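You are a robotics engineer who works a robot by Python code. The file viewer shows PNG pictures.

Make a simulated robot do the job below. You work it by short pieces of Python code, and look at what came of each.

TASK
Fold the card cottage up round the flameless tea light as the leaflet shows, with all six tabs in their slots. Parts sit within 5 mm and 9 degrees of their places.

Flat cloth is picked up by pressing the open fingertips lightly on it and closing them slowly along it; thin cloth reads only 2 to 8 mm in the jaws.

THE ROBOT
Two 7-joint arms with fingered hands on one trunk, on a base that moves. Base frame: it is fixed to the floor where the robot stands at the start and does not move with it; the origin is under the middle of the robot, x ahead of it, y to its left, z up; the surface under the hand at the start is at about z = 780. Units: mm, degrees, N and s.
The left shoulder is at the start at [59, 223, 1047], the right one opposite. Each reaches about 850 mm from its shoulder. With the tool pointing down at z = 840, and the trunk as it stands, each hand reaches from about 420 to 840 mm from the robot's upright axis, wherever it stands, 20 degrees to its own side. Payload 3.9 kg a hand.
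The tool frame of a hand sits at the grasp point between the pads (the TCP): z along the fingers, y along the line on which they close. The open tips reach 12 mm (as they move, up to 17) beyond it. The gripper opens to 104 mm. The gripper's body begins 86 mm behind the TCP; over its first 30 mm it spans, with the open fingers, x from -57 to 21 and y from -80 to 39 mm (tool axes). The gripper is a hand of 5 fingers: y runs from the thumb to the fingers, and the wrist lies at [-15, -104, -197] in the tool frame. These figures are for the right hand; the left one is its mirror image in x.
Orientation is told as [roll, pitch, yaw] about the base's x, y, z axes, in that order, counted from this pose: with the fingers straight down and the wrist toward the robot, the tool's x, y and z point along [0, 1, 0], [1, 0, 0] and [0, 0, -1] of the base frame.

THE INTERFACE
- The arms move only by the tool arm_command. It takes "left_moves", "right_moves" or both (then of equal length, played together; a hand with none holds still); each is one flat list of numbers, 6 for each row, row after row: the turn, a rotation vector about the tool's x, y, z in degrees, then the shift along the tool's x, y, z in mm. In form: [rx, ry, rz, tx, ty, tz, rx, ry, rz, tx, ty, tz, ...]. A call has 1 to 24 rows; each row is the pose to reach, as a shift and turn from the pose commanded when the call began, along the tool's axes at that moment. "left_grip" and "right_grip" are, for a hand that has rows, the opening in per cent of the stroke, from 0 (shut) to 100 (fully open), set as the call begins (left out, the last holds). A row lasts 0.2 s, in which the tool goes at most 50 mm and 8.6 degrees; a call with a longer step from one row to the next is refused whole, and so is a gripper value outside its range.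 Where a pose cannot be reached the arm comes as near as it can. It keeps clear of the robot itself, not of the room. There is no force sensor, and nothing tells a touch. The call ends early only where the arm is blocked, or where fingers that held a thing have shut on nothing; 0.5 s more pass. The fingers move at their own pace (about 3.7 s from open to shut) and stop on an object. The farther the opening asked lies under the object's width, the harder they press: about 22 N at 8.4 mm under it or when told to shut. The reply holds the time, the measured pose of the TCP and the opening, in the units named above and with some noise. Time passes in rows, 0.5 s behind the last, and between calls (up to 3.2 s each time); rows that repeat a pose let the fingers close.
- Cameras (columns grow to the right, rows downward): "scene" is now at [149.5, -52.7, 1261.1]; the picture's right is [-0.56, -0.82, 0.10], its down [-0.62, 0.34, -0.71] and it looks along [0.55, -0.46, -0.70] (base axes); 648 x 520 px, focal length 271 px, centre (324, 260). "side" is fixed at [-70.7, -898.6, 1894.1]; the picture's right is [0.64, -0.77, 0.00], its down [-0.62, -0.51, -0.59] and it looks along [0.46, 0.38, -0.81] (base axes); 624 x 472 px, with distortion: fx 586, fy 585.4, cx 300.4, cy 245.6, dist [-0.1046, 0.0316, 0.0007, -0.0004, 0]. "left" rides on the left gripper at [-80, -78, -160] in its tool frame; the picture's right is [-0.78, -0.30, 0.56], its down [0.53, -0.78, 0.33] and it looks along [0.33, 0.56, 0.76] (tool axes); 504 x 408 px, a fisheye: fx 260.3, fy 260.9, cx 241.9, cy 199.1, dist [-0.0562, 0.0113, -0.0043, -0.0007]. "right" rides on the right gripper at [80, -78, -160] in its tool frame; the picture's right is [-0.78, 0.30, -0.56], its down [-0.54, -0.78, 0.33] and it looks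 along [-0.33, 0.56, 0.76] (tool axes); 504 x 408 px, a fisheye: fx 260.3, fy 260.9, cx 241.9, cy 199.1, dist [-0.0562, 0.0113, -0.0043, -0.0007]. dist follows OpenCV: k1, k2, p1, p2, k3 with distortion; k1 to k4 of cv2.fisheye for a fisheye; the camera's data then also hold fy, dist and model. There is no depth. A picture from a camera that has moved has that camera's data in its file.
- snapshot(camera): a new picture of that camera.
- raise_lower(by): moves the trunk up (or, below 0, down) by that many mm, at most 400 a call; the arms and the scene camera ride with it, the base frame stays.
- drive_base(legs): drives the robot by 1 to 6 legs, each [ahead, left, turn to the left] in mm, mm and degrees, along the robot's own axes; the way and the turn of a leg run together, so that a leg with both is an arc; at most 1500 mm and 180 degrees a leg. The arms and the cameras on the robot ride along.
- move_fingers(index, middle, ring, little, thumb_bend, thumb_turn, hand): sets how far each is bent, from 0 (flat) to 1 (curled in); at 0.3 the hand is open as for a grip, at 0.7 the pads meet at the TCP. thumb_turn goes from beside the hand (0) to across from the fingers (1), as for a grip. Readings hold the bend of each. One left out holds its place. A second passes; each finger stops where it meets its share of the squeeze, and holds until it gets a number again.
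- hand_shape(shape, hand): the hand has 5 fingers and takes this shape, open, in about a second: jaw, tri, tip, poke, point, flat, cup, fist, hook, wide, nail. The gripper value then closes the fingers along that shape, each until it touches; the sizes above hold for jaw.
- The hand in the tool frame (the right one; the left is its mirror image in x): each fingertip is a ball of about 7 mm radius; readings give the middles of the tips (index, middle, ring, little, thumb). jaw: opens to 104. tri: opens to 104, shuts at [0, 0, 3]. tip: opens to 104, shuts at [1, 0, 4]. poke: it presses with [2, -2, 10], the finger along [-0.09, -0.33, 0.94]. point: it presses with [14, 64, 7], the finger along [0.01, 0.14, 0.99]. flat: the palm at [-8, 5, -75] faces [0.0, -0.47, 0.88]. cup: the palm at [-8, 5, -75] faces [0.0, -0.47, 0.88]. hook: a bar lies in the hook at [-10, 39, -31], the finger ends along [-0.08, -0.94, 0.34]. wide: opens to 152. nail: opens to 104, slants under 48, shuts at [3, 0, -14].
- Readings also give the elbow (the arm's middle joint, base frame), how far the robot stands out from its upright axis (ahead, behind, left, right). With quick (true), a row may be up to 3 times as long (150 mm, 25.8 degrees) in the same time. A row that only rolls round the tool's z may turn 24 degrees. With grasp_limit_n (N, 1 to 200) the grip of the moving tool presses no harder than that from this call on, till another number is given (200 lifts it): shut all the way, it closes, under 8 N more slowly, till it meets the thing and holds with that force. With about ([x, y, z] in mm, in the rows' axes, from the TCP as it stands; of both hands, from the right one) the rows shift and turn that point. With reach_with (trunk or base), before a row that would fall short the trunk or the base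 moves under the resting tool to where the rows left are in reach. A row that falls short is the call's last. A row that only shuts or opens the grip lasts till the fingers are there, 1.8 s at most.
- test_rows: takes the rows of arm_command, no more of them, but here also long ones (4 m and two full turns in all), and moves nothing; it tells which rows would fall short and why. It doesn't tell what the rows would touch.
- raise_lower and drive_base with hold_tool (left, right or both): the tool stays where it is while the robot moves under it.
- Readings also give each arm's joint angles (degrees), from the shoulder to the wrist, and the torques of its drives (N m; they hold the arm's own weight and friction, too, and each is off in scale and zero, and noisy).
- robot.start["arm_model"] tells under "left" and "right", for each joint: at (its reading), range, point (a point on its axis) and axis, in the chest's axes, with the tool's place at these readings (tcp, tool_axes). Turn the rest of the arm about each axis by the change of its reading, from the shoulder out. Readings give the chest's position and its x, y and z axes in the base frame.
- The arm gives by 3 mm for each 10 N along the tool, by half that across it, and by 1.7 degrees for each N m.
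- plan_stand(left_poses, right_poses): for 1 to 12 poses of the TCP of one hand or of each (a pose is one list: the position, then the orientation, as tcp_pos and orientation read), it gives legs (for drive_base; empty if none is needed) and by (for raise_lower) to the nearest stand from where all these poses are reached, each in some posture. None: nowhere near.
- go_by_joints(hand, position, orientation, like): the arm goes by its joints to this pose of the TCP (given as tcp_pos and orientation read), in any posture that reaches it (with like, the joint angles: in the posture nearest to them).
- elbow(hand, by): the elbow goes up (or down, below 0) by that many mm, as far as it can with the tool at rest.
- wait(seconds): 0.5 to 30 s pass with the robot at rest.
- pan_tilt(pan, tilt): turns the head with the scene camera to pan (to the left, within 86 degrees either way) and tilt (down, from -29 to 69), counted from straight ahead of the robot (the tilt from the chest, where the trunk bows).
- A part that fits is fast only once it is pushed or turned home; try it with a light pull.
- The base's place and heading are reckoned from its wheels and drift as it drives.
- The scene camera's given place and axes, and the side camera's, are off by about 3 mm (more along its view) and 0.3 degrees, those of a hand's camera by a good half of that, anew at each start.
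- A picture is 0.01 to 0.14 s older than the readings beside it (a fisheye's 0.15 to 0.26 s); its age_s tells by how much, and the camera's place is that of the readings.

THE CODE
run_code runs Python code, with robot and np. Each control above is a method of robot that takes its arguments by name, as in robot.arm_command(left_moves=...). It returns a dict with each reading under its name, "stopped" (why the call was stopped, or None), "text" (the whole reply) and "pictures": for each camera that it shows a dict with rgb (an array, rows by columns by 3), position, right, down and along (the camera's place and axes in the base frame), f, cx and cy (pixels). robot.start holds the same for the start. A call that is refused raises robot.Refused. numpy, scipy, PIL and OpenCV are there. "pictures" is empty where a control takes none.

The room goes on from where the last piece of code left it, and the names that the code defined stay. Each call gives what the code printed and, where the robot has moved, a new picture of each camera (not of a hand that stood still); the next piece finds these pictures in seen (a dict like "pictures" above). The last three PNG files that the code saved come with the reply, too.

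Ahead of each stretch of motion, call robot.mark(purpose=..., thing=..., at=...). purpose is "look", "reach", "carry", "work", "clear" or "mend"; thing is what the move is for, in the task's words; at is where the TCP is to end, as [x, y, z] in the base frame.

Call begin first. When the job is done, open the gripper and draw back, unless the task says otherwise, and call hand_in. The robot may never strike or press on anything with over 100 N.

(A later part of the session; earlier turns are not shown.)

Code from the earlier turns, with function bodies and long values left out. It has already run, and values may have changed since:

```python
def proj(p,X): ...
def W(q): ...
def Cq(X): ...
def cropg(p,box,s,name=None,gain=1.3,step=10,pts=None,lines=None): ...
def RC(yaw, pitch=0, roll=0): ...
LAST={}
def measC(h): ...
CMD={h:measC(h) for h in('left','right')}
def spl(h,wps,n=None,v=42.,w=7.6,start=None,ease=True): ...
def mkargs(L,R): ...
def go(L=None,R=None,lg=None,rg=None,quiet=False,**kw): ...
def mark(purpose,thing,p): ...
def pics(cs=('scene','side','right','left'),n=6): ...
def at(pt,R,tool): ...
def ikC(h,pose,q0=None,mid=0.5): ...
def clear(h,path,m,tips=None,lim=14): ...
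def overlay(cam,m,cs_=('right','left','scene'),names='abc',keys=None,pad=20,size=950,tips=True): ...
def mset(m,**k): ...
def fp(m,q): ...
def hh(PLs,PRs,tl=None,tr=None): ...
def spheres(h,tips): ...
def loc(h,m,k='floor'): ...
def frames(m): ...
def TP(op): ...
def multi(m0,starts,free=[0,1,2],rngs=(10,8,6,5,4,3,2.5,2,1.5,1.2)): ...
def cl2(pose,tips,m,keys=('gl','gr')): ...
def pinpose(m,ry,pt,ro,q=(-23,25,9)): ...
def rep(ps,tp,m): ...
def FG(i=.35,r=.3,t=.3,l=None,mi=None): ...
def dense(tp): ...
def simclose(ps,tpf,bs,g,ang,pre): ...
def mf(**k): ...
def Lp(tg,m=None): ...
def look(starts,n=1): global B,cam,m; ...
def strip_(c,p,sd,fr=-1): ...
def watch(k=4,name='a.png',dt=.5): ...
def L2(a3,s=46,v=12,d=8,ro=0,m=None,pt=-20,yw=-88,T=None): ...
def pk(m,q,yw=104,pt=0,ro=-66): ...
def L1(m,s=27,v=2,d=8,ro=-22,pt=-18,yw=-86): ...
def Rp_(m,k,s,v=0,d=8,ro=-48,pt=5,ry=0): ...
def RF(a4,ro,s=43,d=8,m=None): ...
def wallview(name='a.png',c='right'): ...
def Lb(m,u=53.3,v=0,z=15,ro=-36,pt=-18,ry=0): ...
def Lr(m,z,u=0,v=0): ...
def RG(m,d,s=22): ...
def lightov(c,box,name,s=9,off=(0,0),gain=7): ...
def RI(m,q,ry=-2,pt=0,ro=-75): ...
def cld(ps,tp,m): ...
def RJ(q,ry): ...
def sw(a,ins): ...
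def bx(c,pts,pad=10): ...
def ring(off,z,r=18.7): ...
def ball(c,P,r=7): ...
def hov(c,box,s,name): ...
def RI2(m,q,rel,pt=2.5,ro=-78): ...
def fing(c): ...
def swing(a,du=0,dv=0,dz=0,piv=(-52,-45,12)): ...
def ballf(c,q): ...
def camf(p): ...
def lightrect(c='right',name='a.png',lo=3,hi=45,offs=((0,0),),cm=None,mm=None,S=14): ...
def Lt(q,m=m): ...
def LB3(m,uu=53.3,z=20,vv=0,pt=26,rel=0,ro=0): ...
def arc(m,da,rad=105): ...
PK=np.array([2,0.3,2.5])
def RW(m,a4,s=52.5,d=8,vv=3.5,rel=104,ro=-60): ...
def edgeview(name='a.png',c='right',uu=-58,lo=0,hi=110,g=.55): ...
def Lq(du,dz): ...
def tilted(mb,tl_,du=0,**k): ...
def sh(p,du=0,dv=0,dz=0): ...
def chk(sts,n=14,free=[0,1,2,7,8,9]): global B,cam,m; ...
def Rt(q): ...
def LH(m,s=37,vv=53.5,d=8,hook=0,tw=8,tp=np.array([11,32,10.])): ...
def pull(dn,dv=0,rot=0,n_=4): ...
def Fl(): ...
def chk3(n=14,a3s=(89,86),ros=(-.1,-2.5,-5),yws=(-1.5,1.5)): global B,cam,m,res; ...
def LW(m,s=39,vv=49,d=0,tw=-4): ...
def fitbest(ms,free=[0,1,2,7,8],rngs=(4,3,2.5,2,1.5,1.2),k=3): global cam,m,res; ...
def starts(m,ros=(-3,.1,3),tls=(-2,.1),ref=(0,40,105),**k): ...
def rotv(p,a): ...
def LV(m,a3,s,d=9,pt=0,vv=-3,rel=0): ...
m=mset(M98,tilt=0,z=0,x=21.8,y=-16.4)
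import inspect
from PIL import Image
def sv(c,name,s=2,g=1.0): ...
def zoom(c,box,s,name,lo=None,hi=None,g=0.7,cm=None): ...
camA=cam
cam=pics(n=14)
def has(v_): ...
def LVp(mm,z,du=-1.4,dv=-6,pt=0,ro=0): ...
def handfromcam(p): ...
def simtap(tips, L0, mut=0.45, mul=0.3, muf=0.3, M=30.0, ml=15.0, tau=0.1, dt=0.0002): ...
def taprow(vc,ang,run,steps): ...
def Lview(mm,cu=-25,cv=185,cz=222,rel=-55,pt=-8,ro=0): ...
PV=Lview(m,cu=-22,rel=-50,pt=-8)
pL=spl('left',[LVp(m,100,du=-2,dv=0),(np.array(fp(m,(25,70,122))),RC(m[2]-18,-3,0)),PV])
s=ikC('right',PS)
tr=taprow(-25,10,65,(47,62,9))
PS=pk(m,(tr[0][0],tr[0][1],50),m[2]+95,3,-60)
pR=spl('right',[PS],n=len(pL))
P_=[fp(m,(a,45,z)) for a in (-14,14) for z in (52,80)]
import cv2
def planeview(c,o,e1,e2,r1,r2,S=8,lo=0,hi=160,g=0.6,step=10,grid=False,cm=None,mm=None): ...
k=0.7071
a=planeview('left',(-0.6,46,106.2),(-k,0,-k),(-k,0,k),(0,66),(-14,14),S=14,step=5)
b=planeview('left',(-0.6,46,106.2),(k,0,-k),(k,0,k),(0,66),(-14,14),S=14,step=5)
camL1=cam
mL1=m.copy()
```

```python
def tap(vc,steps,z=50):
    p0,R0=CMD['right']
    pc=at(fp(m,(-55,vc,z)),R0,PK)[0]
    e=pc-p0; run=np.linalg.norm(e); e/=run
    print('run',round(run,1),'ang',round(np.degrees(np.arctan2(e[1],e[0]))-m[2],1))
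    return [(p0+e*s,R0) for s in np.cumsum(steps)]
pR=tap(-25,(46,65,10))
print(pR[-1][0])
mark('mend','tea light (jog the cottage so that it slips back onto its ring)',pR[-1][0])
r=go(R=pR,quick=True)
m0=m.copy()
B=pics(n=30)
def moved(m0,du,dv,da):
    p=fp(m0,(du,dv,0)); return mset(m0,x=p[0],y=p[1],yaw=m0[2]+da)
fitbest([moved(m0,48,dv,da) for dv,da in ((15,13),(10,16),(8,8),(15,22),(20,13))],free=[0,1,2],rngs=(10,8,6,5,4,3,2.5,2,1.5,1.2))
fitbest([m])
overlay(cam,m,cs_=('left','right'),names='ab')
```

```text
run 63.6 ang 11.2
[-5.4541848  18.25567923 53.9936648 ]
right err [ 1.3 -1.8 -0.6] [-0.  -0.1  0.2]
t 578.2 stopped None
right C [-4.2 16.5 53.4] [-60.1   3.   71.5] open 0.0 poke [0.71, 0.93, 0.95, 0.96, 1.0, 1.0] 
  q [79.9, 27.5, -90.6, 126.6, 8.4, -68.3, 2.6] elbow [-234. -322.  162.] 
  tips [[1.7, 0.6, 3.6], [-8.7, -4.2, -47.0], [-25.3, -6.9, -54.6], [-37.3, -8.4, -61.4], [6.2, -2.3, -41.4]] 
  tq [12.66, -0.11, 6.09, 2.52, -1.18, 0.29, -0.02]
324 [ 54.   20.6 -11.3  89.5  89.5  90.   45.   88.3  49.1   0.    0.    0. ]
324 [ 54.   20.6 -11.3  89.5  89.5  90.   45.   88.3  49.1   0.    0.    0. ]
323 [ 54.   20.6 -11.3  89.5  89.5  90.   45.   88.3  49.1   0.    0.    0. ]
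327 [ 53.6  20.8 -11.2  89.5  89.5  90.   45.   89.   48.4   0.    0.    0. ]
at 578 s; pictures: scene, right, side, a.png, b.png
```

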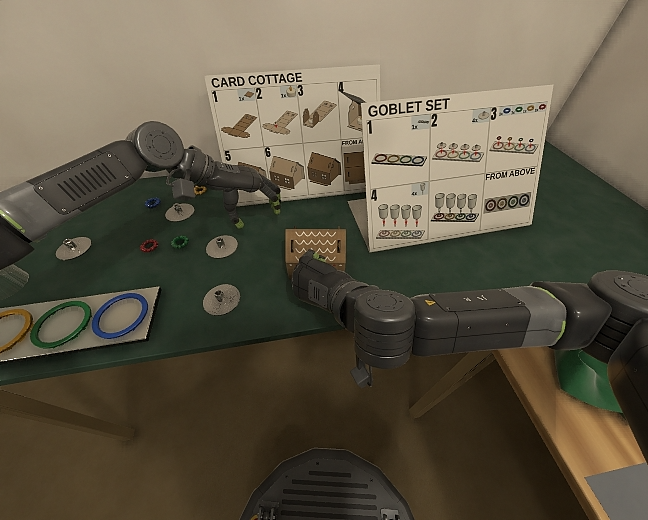

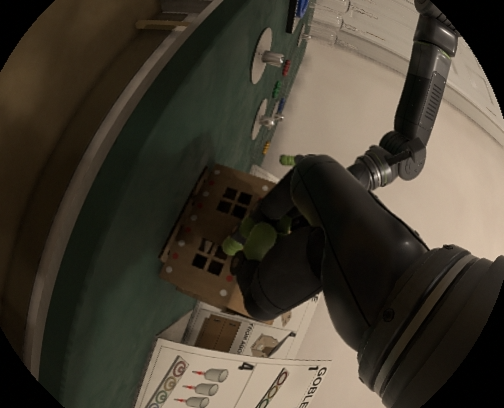

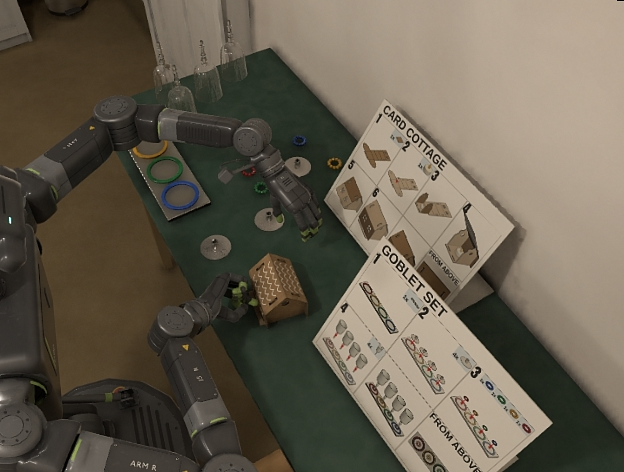

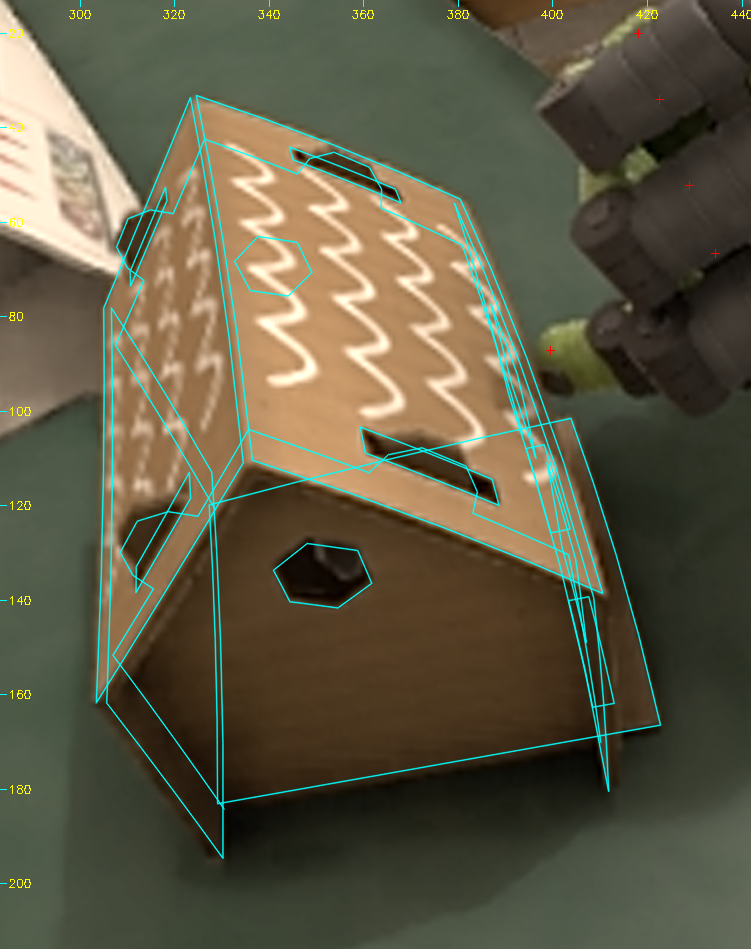

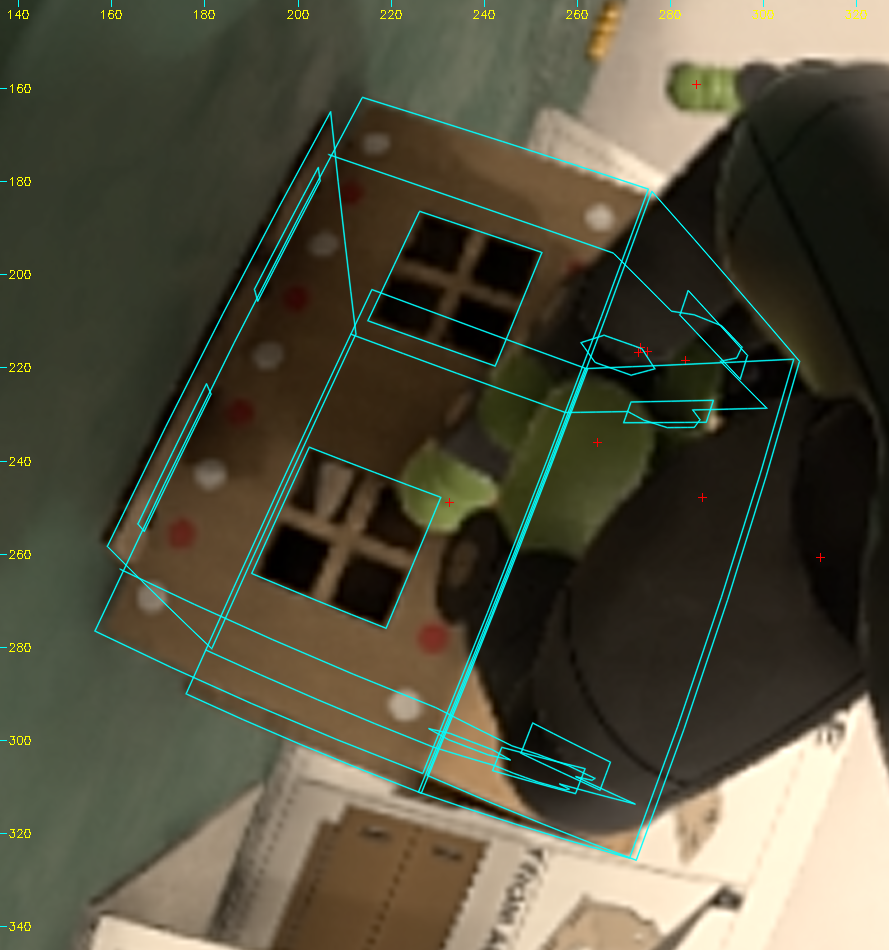

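```python
def camfl(c,cm=None,mm=None):
    cm=cm or cam; mm=m if mm is None else mm
    o_,u_,v_,n_=frames(mm)['floor']; d=Cq(np.array(cm[c]['position']))-o_
    return np.array([d@u_,d@v_,d@n_+1])
def topview(cm=None,mm=None,z=19.5,offs=((0,0),),hi=60,S=10,r1=(-25,45),r2=(-25,30),lo=2):
    im=planeview('left',(0,0,z),(1,0,0),(0,1,0),r1,r2,S=S,lo=lo,hi=hi,g=0.9,step=5,cm=cm,mm=mm)
    for off in offs:
        for t in np.linspace(0,2*np.pi,60):
            cv2.circle(im,(int((off[0]+18.7*np.cos(t)-r1[0])*S),int((r2[1]-off[1]-18.7*np.sin(t))*S)),1,(0,255,255),-1)
    return im
print(camfl('left'),camfl('left',camL1,mL1))
Image.fromarray(np.hstack([topview(camL1,mL1,offs=((18.5,7),)),topview(offs=((9,4),))])).save('a.png')
lightrect('right','b.png',lo=3,hi=70,offs=((0,0),(9,4)))
```

```text
[-36.01196365 182.22720138 220.03467318] [-21.1777577  181.85029877 219.97376539]
cam [-244.  -68.   66.] right axis (u,v) [ 0.27 -0.96]
at 578 s; pictures: a.png, b.png
```

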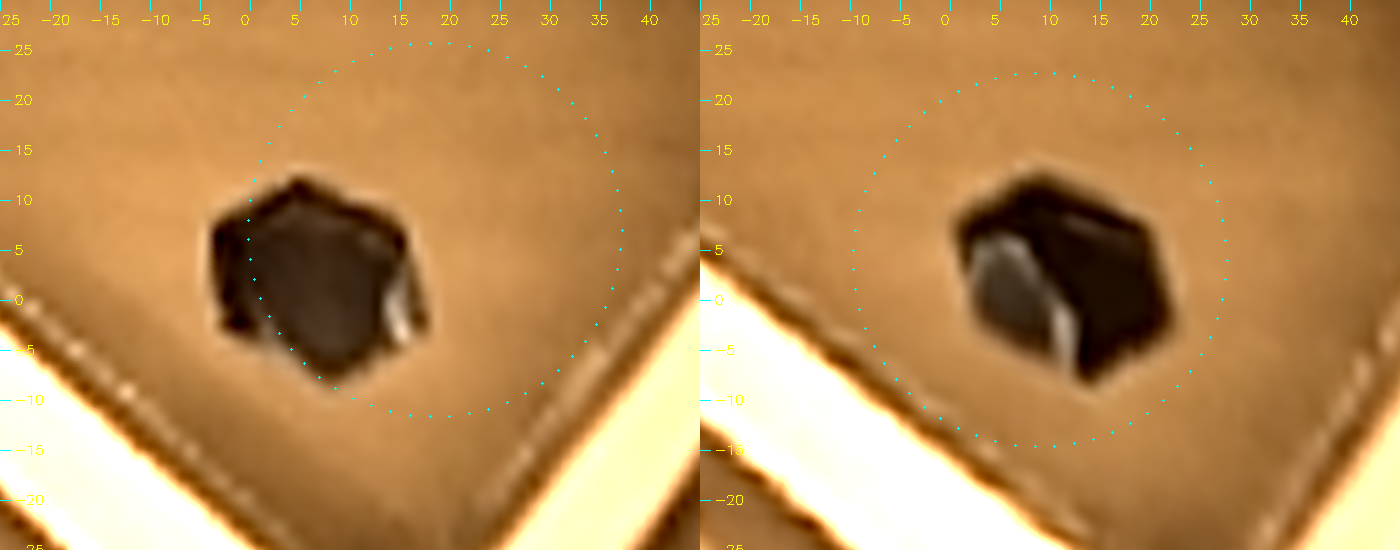

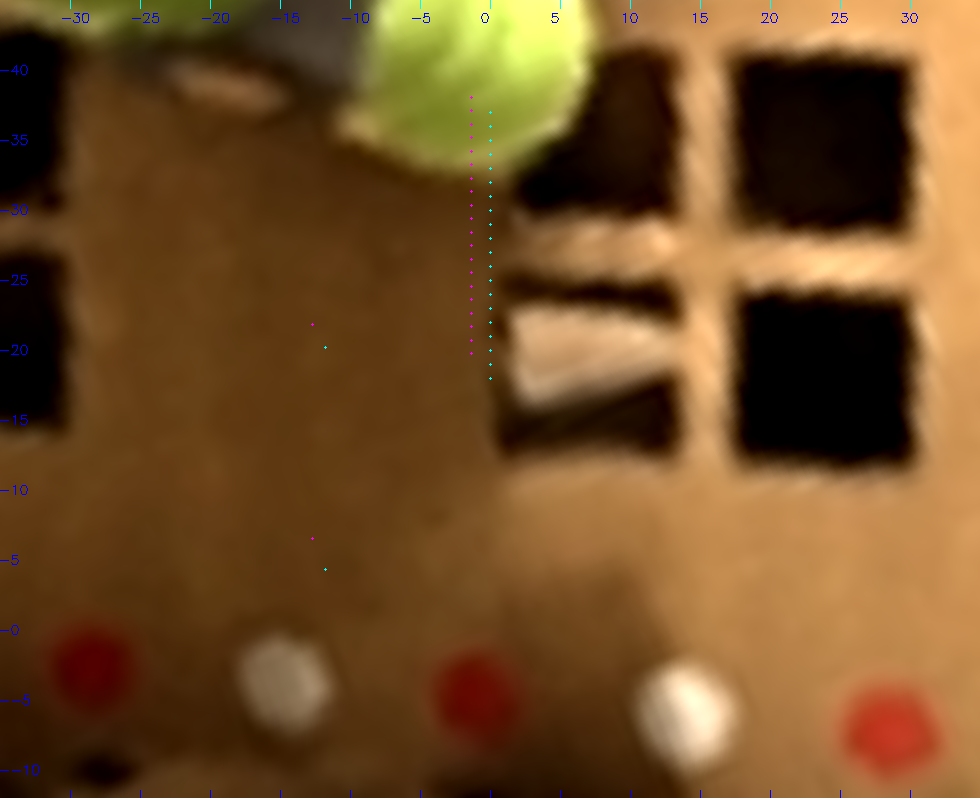

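```python
camL2=cam; mL2=m.copy()
fd=np.array([-0.09,-0.33,0.94])
def cornertap(mm,yaw,ang=44,run=54,steps=(38,39,3),z=41,back=5):
    R=RC(yaw,3,-60); s=R@fd; az=np.degrees(np.arctan2(s[1],s[0]))
    nrm=np.array([-np.sin(np.radians(az)),np.cos(np.radians(az)),0])
    c=np.array(fp(mm,(-46.5,-58,z)))
    tip=c-7.3*nrm+back*s
    e=np.array([np.cos(np.radians(mm[2]+ang)),np.sin(np.radians(mm[2]+ang)),0])
    p=at(tip,R,PK)[0]
    print('normal (floor)',round(az+90-mm[2],1))
    return [(p+e*(t-run),R) for t in np.r_[0,np.cumsum(steps)]],(p,R)
for yw in (55,60,65):
    tp,pc=cornertap(m,yw)
    for p in (tp[0],tp[-1]):
        s=ikC('right',p); print(yw,p[0].round(0),s[0].round(0),round(s[1],1),np.round(s[2][3]))
    clear('right',[pc],m,lim=30)
```

```text
normal (floor) 44.0
55 [-53. -64.  43.] [ 73.  34. -90. 137.  -1. -87.   9.] 0.0 [-267. -349.  138.]
55 [ 14. -20.  43.] [ 76.  24. -88. 122.   4. -82.   8.] 0.0 [-225. -303.  144.]
right {'gr': (-2.7, 'iD', 0), 'r2': (-5.0, 'mP', 0), 'front': (-6.3, 'iD', 0)}
normal (floor) 49.0
60 [-53. -64.  43.] [ 73.  38. -90. 138.   1. -80.   7.] 0.0 [-280. -365.  146.]
60 [ 15. -21.  43.] [ 77.  27. -88. 123.   5. -76.   6.] 0.0 [-234. -319.  150.]
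right {'gr': (-1.9, 'iD', 0), 'r2': (-3.1, 'mP', 0), 'front': (-5.6, 'iD', 0)}
normal (floor) 54.0
65 [-52. -64.  43.] [ 74.  42. -90. 139.   2. -72.   5.] 0.0 [-294. -380.  155.]
65 [ 15. -21.  43.] [ 78.  30. -89. 124.   7. -69.   3.] 0.0 [-243. -334.  156.]
right {'gr': (-1.2, 'iD', 0), 'r2': (-1.2, 'mP', 0), 'front': (-4.8, 'iD', 0)}
at 578 s; pictures: none, as the robot has not moved
```

```python
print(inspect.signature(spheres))
Sp,rad,nm=spheres('right',LAST['right_fingertips'])
p,R=measC('right')
X=p+Sp@R.T
for a,b,c in zip(nm,Sp,rad):
    if a[0] in 'imrl': print(a,b.round(0),c)
def drawsph(c,box,s,name,g=0.6):
    I=np.array(zoom(c,box,s,None,lo=0,hi=150,g=g))
    q=proj(cam[c],W(X)); d=np.linalg.norm(W(X)-np.array(cam[c]['position']),axis=1)
    for a,qq,rr,dd in zip(nm,q,rad,d):
        if a[0] in 'imr' and len(a)==2:
            ce=(int((qq[0]+.5-box[0])*s),int((qq[1]+.5-box[1])*s))
            cv2.circle(I,ce,int(rr/dd*cam[c]['f']*s),(0,255,255),1); cv2.putText(I,a,ce,0,0.5,(255,0,0),1)
    Image.fromarray(I).save(name)
drawsph('left',(370,0,504,125),8,'a.png')
drawsph('side',(205,255,295,335),11,'b.png')
drawsph('right',(200,190,310,290),8,'c.png')
```

```text
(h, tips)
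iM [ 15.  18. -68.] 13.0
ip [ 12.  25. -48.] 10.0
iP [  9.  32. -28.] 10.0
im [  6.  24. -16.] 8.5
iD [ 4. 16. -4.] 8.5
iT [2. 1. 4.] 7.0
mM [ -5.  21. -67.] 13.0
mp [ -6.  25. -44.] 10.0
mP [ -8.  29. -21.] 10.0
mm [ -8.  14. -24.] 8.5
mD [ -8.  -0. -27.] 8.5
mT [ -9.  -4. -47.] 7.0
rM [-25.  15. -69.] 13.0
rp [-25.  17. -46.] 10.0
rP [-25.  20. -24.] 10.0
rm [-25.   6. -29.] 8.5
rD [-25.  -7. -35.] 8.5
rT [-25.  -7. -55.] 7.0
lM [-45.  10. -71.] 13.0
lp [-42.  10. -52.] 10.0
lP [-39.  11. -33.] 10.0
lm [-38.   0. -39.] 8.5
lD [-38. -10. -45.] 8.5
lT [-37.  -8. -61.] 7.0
at 578 s; pictures: a.png, b.png, c.png
```

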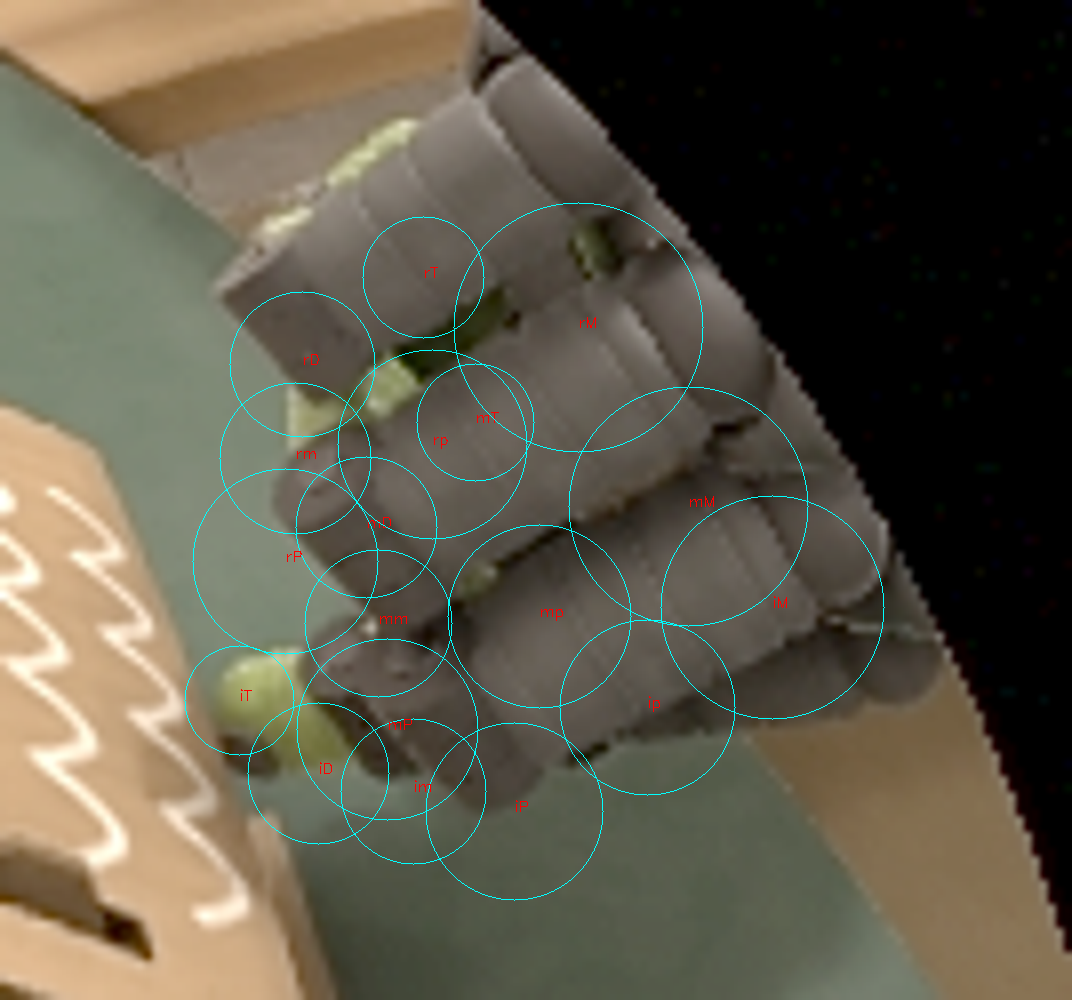

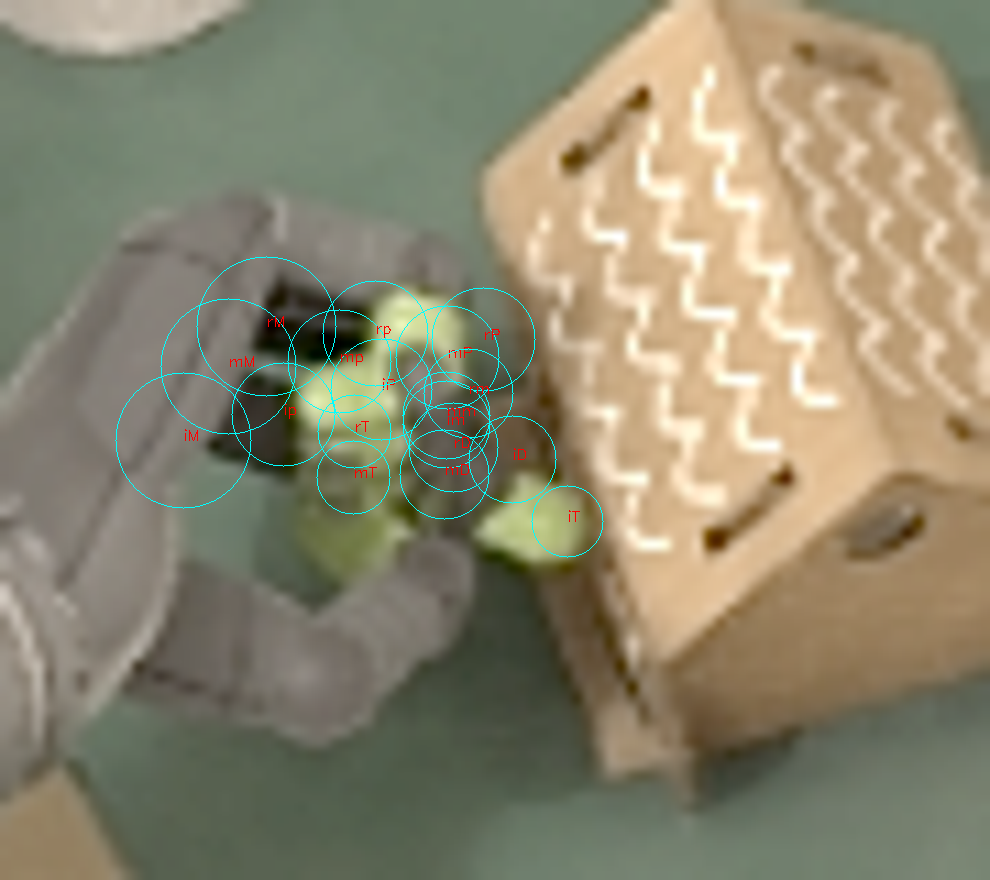

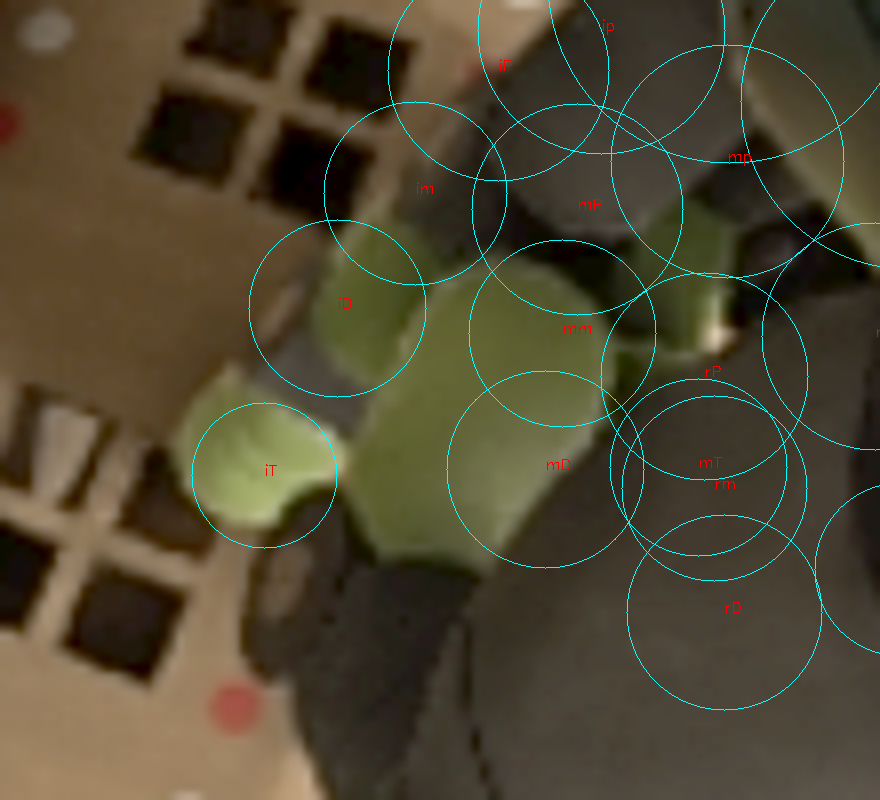

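```python
from scipy.optimize import least_squares as LSQ
def tri2(obs):
    f=lambda X:np.concatenate([np.ravel(proj(cam[c],W(X)))[:2]-np.array(q) for c,q in obs])
    s=LSQ(f,p.copy()); return s.x,s.fun.round(1)
pts={}
for n_,qr,ql in [('tip',(245,452),(262,697)),('dip',(300,385),(372,735)),('mid',(368,298),None)]:
    if ql is None: continue
    X_,e=tri2([('right',(199.5+qr[0]/8,189.5+qr[1]/8)),('left',(369.5+ql[0]/8,-0.5+ql[1]/8))])
    pts[n_]=(X_-p)@R; print(n_,pts[n_].round(1),e, 'floor',np.round((X_-frames(m)['floor'][0])@np.array(frames(m)['floor'][1:]).T,1))
fd=pts['tip']-pts['dip']; print(np.linalg.norm(fd)); fd/=np.linalg.norm(fd); print(fd)
print(loc('right',m)[0])
for yw in (75,80,87):
    tp,pc=cornertap(m,yw,back=4)
    for p_ in (tp[0],tp[-1]):
        s=ikC('right',p_); print(yw,p_[0].round(0),s[0].round(0),round(s[1],1),np.round(s[2][3]))
    clear('right',[pc],m,lim=30)
```

```text
tip [4.8 0.3 1.5] [0.4 0.9 0.6 1.1] floor [-57.  -15.3  47.5]
dip [ 9.1  5.1 -9.6] [-1.  -2.3 -1.6 -2.7] floor [-68.   -8.9  49. ]
12.846080844776838
[-0.33503034 -0.37864042  0.86277813]
[-53.6 -15.3  49.1]
normal (floor) 63.4
75 [-51. -64.  45.] [ 76.  49. -91. 138.   6. -56.  -1.] 0.0 [-320. -405.  175.]
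75 [ 16. -21.  45.] [ 80.  36. -90. 124.  11. -55.  -2.] 0.0 [-260. -359.  171.]
right {'gr': (0.8, 'iD', 0), 'r2': (3.1, 'mP', 0), 'front': (-2.8, 'iD', 0)}
normal (floor) 68.4
80 [-50. -65.  45.] [ 78.  52. -92. 137.   9. -47.  -4.] 0.0 [-332. -414.  186.]
80 [ 17. -21.  45.] [ 81.  38. -91. 124.  14. -47.  -5.] 0.0 [-268. -370.  181.]
right {'gr': (1.7, 'iD', 0), 'r2': (4.9, 'mP', 0), 'front': (-2.2, 'iD', 0)}
normal (floor) 75.4
87 [-49. -65.  45.] [ 82.  55. -95. 135.  14. -36. -10.] 0.0 [-344. -424.  203.]
87 [ 18. -21.  45.] [ 85.  41. -94. 122.  19. -36. -10.] 0.0 [-276. -382.  199.]
right {'gr': (2.8, 'iD', 0), 'r2': (6.8, 'rP', 0), 'front': (-1.3, 'iD', 0)}
at 578 s; pictures: none, as the robot has not moved
```

```python
cropg(cam['right'],(212,205,268,268),15,name='a.png',gain=2.2,step=5)
cropg(cam['left'],(388,65,448,115),15,name='b.png',gain=2.2,step=5)
cropg(camA['left'],(262,298,330,362),14,name='c.png',gain=1.5,step=5)
```

```text
at 578 s; pictures: a.png, b.png, c.png
```

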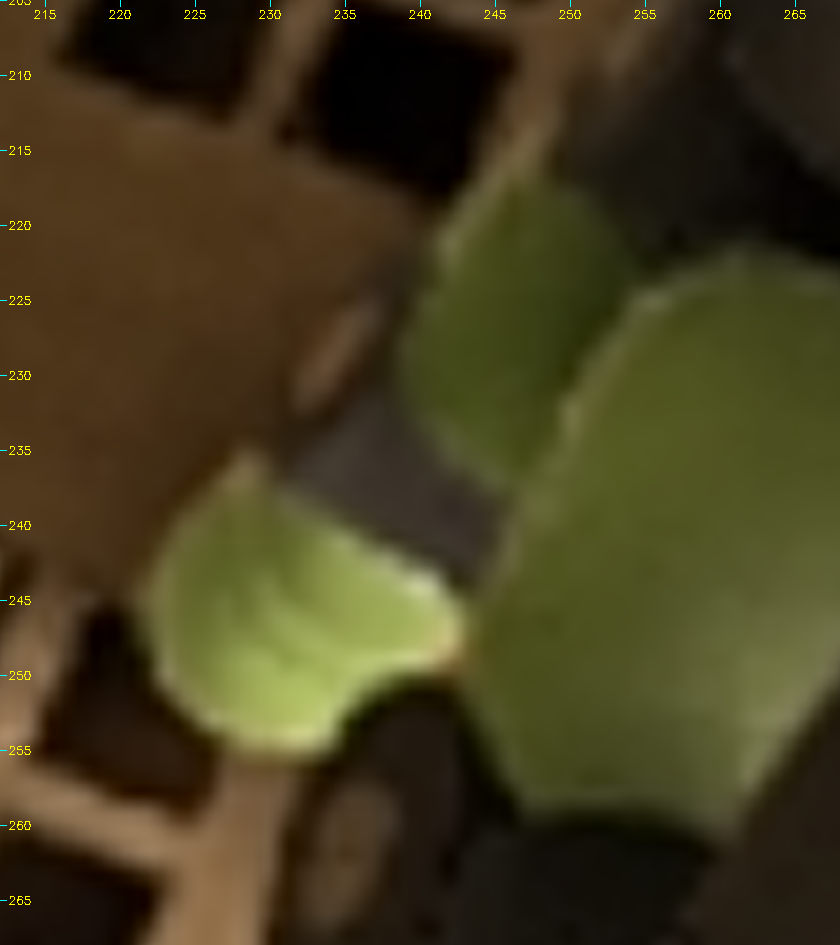

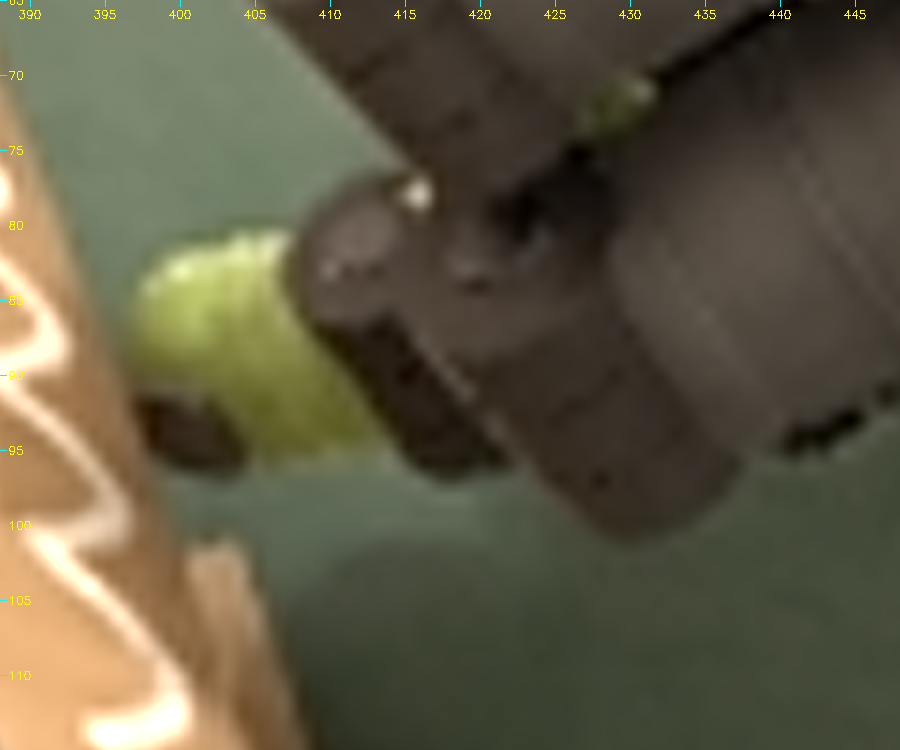

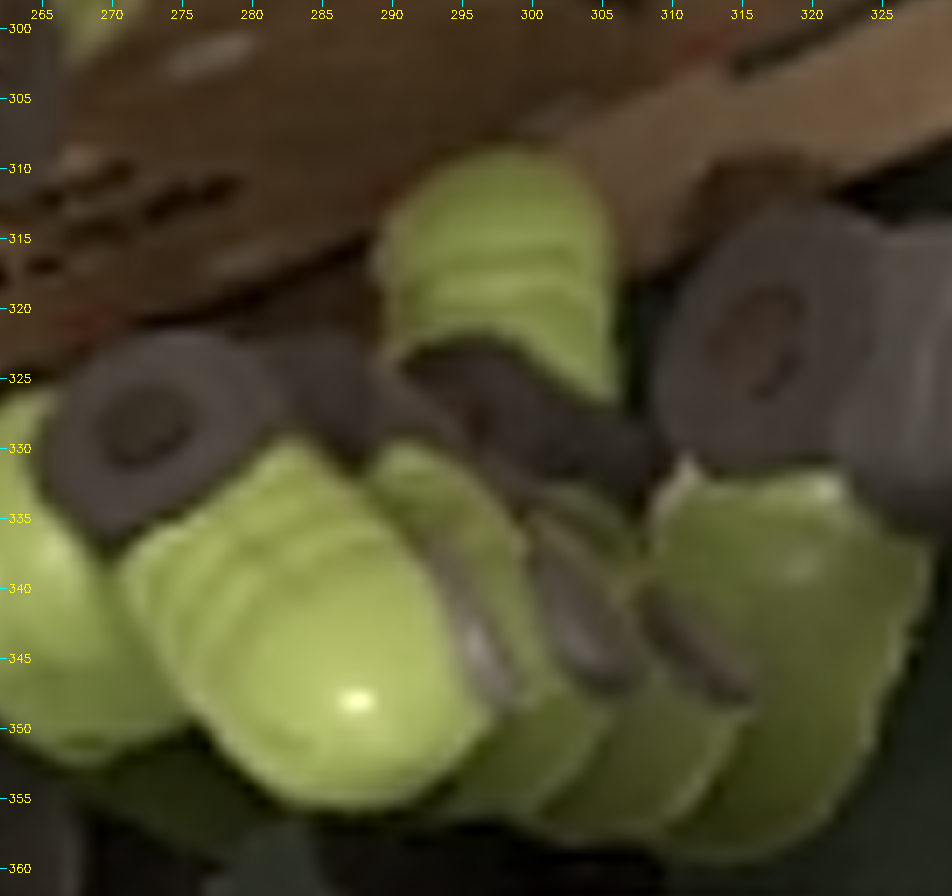

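```python
pA=np.array([-24.14,13.66,18.1]); RA=RC(-30.7+104,3,-60)
tipT=np.array([3,0.5,2.5])
def res(a):
    d=np.array([a[0],a[1],1.]); d/=np.linalg.norm(d); out=[]
    for cm_,pp,RR,dirn in [(cam['left'],p,R,(-0.995,0.08)),(camA['left'],pA,RA,(0,-1)),(cam['right'],p,R,(-0.5,0.86))]:
        q=proj(cm_,W(np.array([pp+RR@tipT,pp+RR@(tipT-15*d)])))[:,:2]; e=q[0]-q[1]
        out.append(e[0]*dirn[1]-e[1]*dirn[0])
    return out
s=LSQ(res,[-0.1,-0.4]); fd=np.array([*s.x,1.]); fd/=np.linalg.norm(fd); print(fd,s.fun)
for yw in (55,60,65):
    tp,pc=cornertap(m,yw,back=3)
    clear('right',[pc],m,lim=30)
```

```text
[-0.24231932 -0.3772897   0.89383098] [-1.05031391  0.60250504 -0.85638323]
normal (floor) 42.7
right {'gr': (-2.1, 'iD', 0), 'r2': (-4.3, 'mP', 0), 'front': (-5.0, 'iD', 0)}
normal (floor) 47.7
right {'gr': (-1.2, 'iD', 0), 'r2': (-2.1, 'mP', 0), 'front': (-4.2, 'iD', 0)}
normal (floor) 52.7
right {'gr': (-0.3, 'iD', 0), 'r2': (0.0, 'mP', 0), 'front': (-3.3, 'iD', 0)}
at 578 s; pictures: none, as the robot has not moved
```

```python
def onplane(q,x0):
    f=lambda a:np.ravel(proj(cam['left'],W(p+R@np.array([x0,a[0],a[1]]))))[:2]-np.array(q)
    s=LSQ(f,[0,-30]); return np.array([x0,*s.x])
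K={'mD':onplane((413,83),-10),'mP':onplane((429,93),-10),'rD':onplane((409,62),-27),'rP':onplane((418,70),-27)}
print({k:v_.round(0).tolist() for k,v_ in K.items()})
o_,u_,v_,n_=frames(m)['floor']
for yw in (57,60):
    tp,pc=cornertap(m,yw,back=4,z=42)
    for k,q in K.items():
        X_=pc[0]+pc[1]@q-o_; a=np.array([X_@u_,X_@v_,X_@n_+1])
        print(yw,k,a.round(0),'dist to eave',round(np.hypot(a[0]+47.5,a[2]-62.5),1))
tp,pc=cornertap(m,58,back=4,z=42,ang=44,run=54,steps=(38,38,3))
pb=spl('right',[pk(m,(-78,-35,48),68,3,-60),pk(m,(-88,-75,44),62,3,-60),tp[0]])
clear('right',pb,m,lim=40); print(len(pb)); print(camf(tp[0]))
print(robot.test_rows(**mkargs(None,pb+tp[1:]))['text'][:100])
```

```text
{'mD': [-10.0, 20.0, -20.0], 'mP': [-10.0, 40.0, -33.0], 'rD': [-27.0, 17.0, -31.0], 'rP': [-27.0, 31.0, -37.0]}
normal (floor) 44.7
57 mD [-53. -41.  63.] dist to eave 5.9
57 mP [-56. -18.  68.] dist to eave 10.5
57 rD [-55. -43.  83.] dist to eave 22.0
57 rP [-55. -28.  85.] dist to eave 23.8
normal (floor) 47.7
60 mD [-54. -42.  63.] dist to eave 6.8
60 mP [-58. -19.  68.] dist to eave 12.3
60 rD [-56. -44.  83.] dist to eave 22.2
60 rP [-56. -28.  85.] dist to eave 24.3
normal (floor) 45.7
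right {'gr': (25.0, 'iT', 0), 'r2': (16.8, 'iT', 0), 'front': (13.9, 'iT', 0), 'table': (34.3, 'iD', 4)}
5
[-223. -152.   59.]
every row is in reach
right fingertips at the last pose, as now bent (base frame): [[364.0, -463.0,
at 578 s; pictures: scene, side
```

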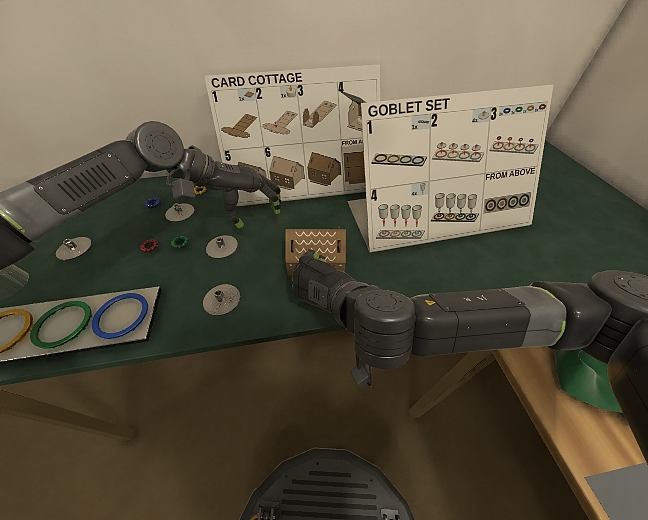

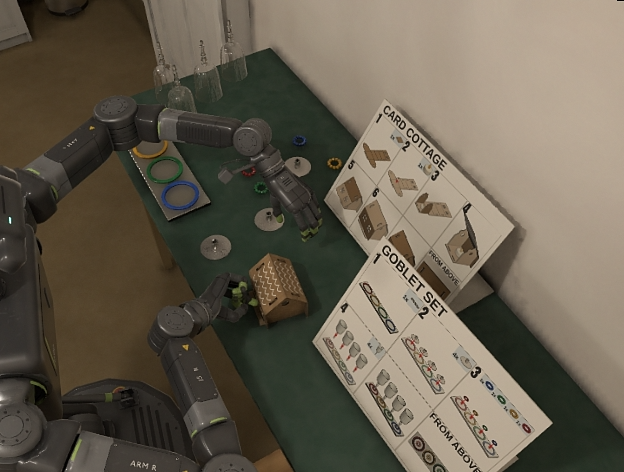

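```python
tp,pc=cornertap(m,69,back=1,z=42,ang=42,run=54,steps=(38,38,3))
pb=spl('right',[pk(m,(-78,-35,48),70.5,3,-60),pk(m,(-90,-72,44),69.5,3,-60),tp[0]])
mark('mend','tea light (run-up for a second jog of the cottage)',tp[0][0])
r=go(R=pb)
B=pics(n=30)
fitbest([m,mset(m,a3=88.3,a4=49.1)])
overlay(cam,m,cs_=('right',),names='a')
lightrect('right','b.png',lo=3,hi=70,offs=((0,0),(4.7,4.4)))
Image.fromarray(topview(offs=((4.7,4.4),),S=14)).save('c.png')
```

```text
normal (floor) 56.7
right err [1.1 2.  0. ] [ 0.2 -0.1  0. ]
t 579.7 stopped None
right C [-54.1 -58.4  45.8] [-60.    2.8  69. ] open 0.0 poke [0.71, 0.93, 0.95, 0.96, 1.0, 1.0] 
  q [77.1, 43.5, -92.4, 138.9, 3.5, -66.8, 4.3] elbow [-296. -392.  168.] 
  tips [[1.7, 0.6, 3.6], [-8.7, -4.2, -47.0], [-25.3, -6.9, -54.6], [-37.3, -8.4, -61.4], [6.2, -2.3, -41.4]] 
  tq [11.39, 0.8, 5.29, 3.16, -0.95, 0.08, -0.01]
428 [ 56.5  20.3 -10.7  89.5  89.5  90.   45.   88.7  48.8   0.    0.    0. ]
416 [ 55.6  20.2 -10.7  89.5  89.5  90.   45.   89.   48.3   0.    0.    0. ]
cam [-282. -141.   60.] right axis (u,v) [ 0.45 -0.89]
at 580 s; pictures: scene, right, side, a.png, b.png, c.png
```

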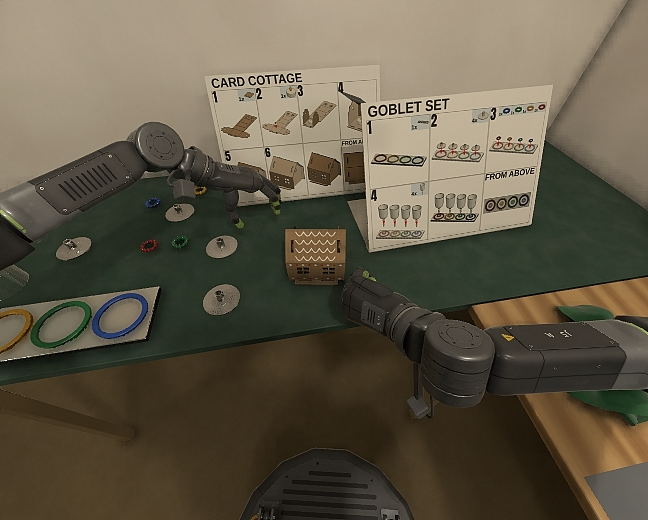

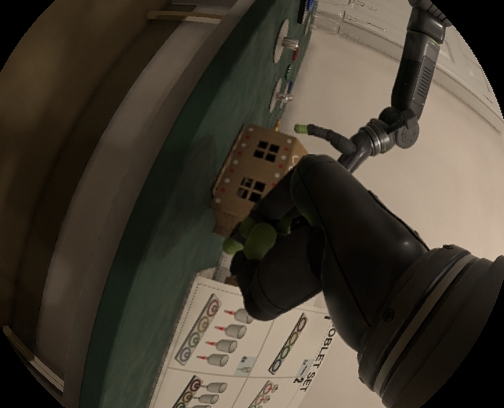

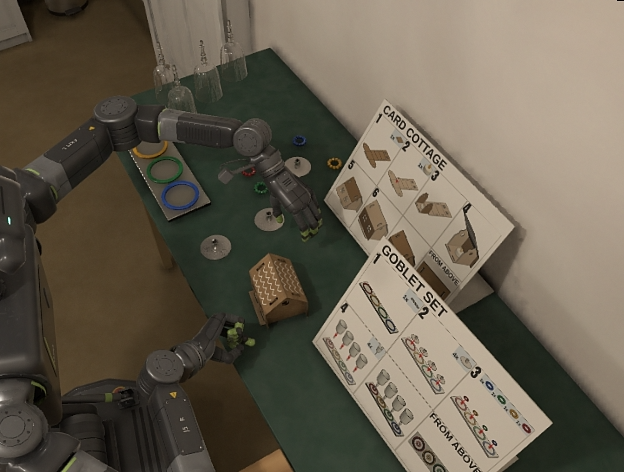

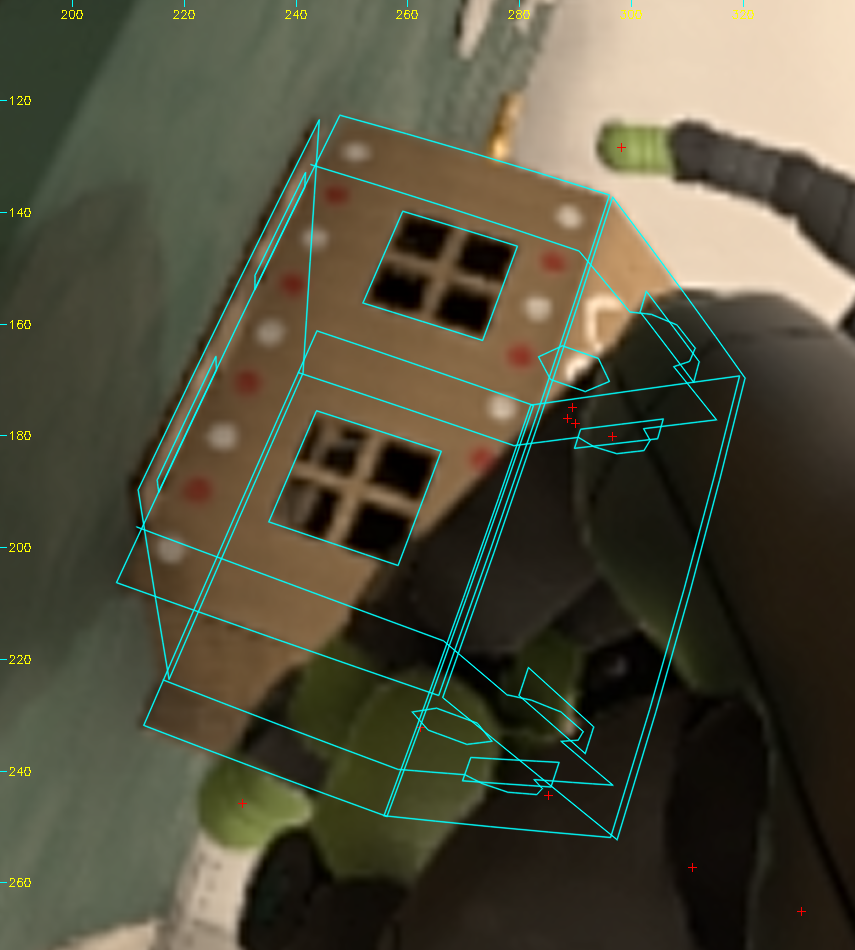

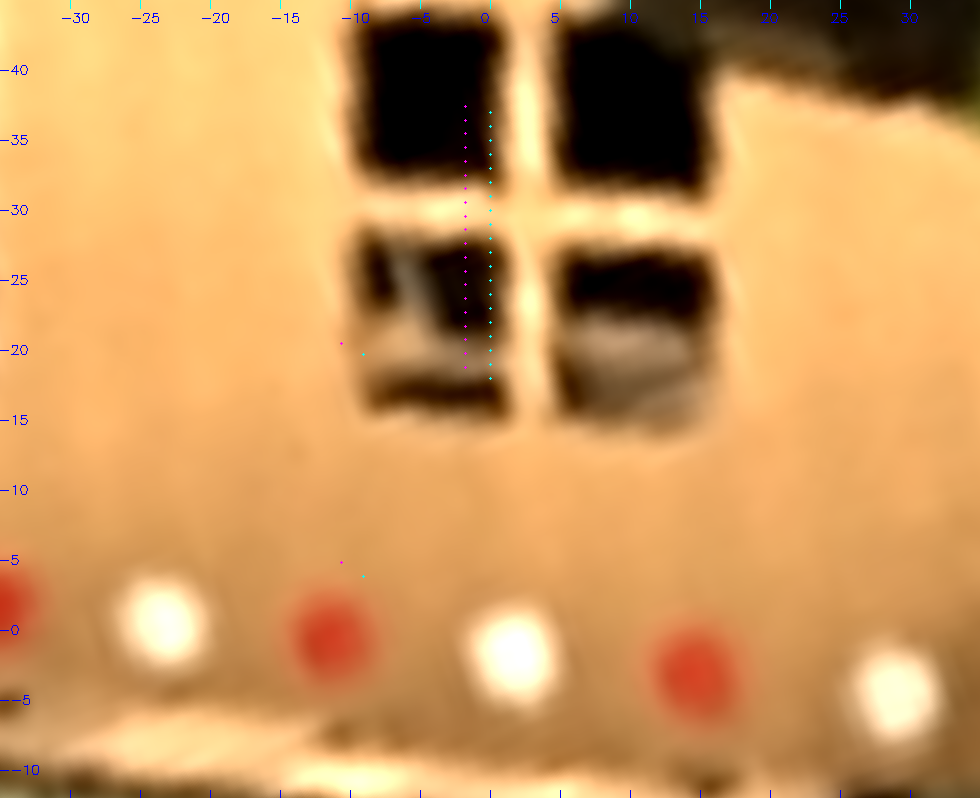

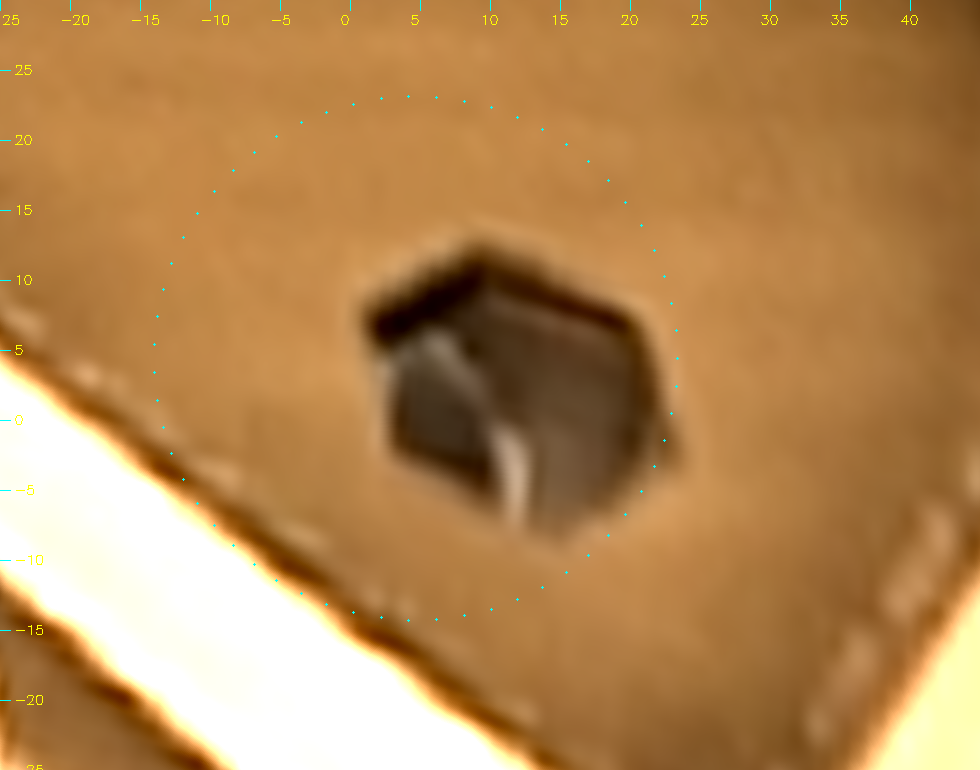

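```python
m0=mset(m,x=55.9,y=20.4,yaw=-10.8)
tp,pc=cornertap(m0,69,back=1.5,z=42)
p0,R0=CMD['right']; e=pc[0]-p0; run=np.linalg.norm(e); e/=run
print(run,np.degrees(np.arctan2(e[1],e[0]))-m0[2])
pR=[(p0+e*s,R0) for s in (39.5,78,81)]
mark('mend','tea light (jog the cottage so that it slips back onto its ring)',pR[-1][0])
r=go(R=pR)
B=pics(n=30)
fitbest([moved(m0,du,dv,da) for du,dv,da in ((18,17,0),(16,19,4),(18,17,-5),(20,10,8),(10,20,-8))],free=[0,1,2],rngs=(10,8,6,5,4,3,2.5,2,1.5,1.2))
fitbest([m])
overlay(cam,m,cs_=('left',),names='a')
lightrect('right','b.png',lo=3,hi=70,offs=((0,0),(4.7,4.4)))
print(camfl('left'),loc('right',m)[0])
Image.fromarray(topview(offs=((0,0),),S=14)).save('c.png')
```

```text
normal (floor) 56.3
56.01883287857141 39.074379749463816
right err [ 1.9  2.7 -0.9] [-53.9 -33.8  63.8]
t 580.8 stopped None
right C [ 18.  -19.3  44.7] [-59.9   2.8  69.1] open 0.0 poke [0.71, 0.93, 0.95, 0.96, 1.0, 1.0] 
  q [79.4, 32.0, -89.9, 123.7, 8.5, -63.4, 2.1] elbow [-250. -346.  168.] 
  tips [[1.7, 0.6, 3.6], [-8.7, -4.2, -47.0], [-25.3, -6.9, -54.6], [-37.3, -8.4, -61.4], [6.2, -2.3, -41.4]] 
  tq [13.8, -0.07, 6.51, 2.37, -0.92, 0.35, -0.05]
386 [78.5 36.4 -6.2 89.5 89.5 90.  45.  88.7 48.8  0.   0.   0. ]
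385 [78.5 36.4 -6.2 89.5 89.5 90.  45.  88.7 48.8  0.   0.   0. ]
385 [78.5 36.4 -6.2 89.5 89.5 90.  45.  88.7 48.8  0.   0.   0. ]
373 [78.4 36.4 -6.2 89.5 89.5 90.  45.  89.2 47.4  0.   0.   0. ]
cam [-244.  -89.   59.] right axis (u,v) [ 0.34 -0.94]
[-44.59351853 165.78636393 219.63112945] [-50.5 -60.5  42.3]
at 581 s; pictures: scene, right, side, a.png, b.png, c.png
```

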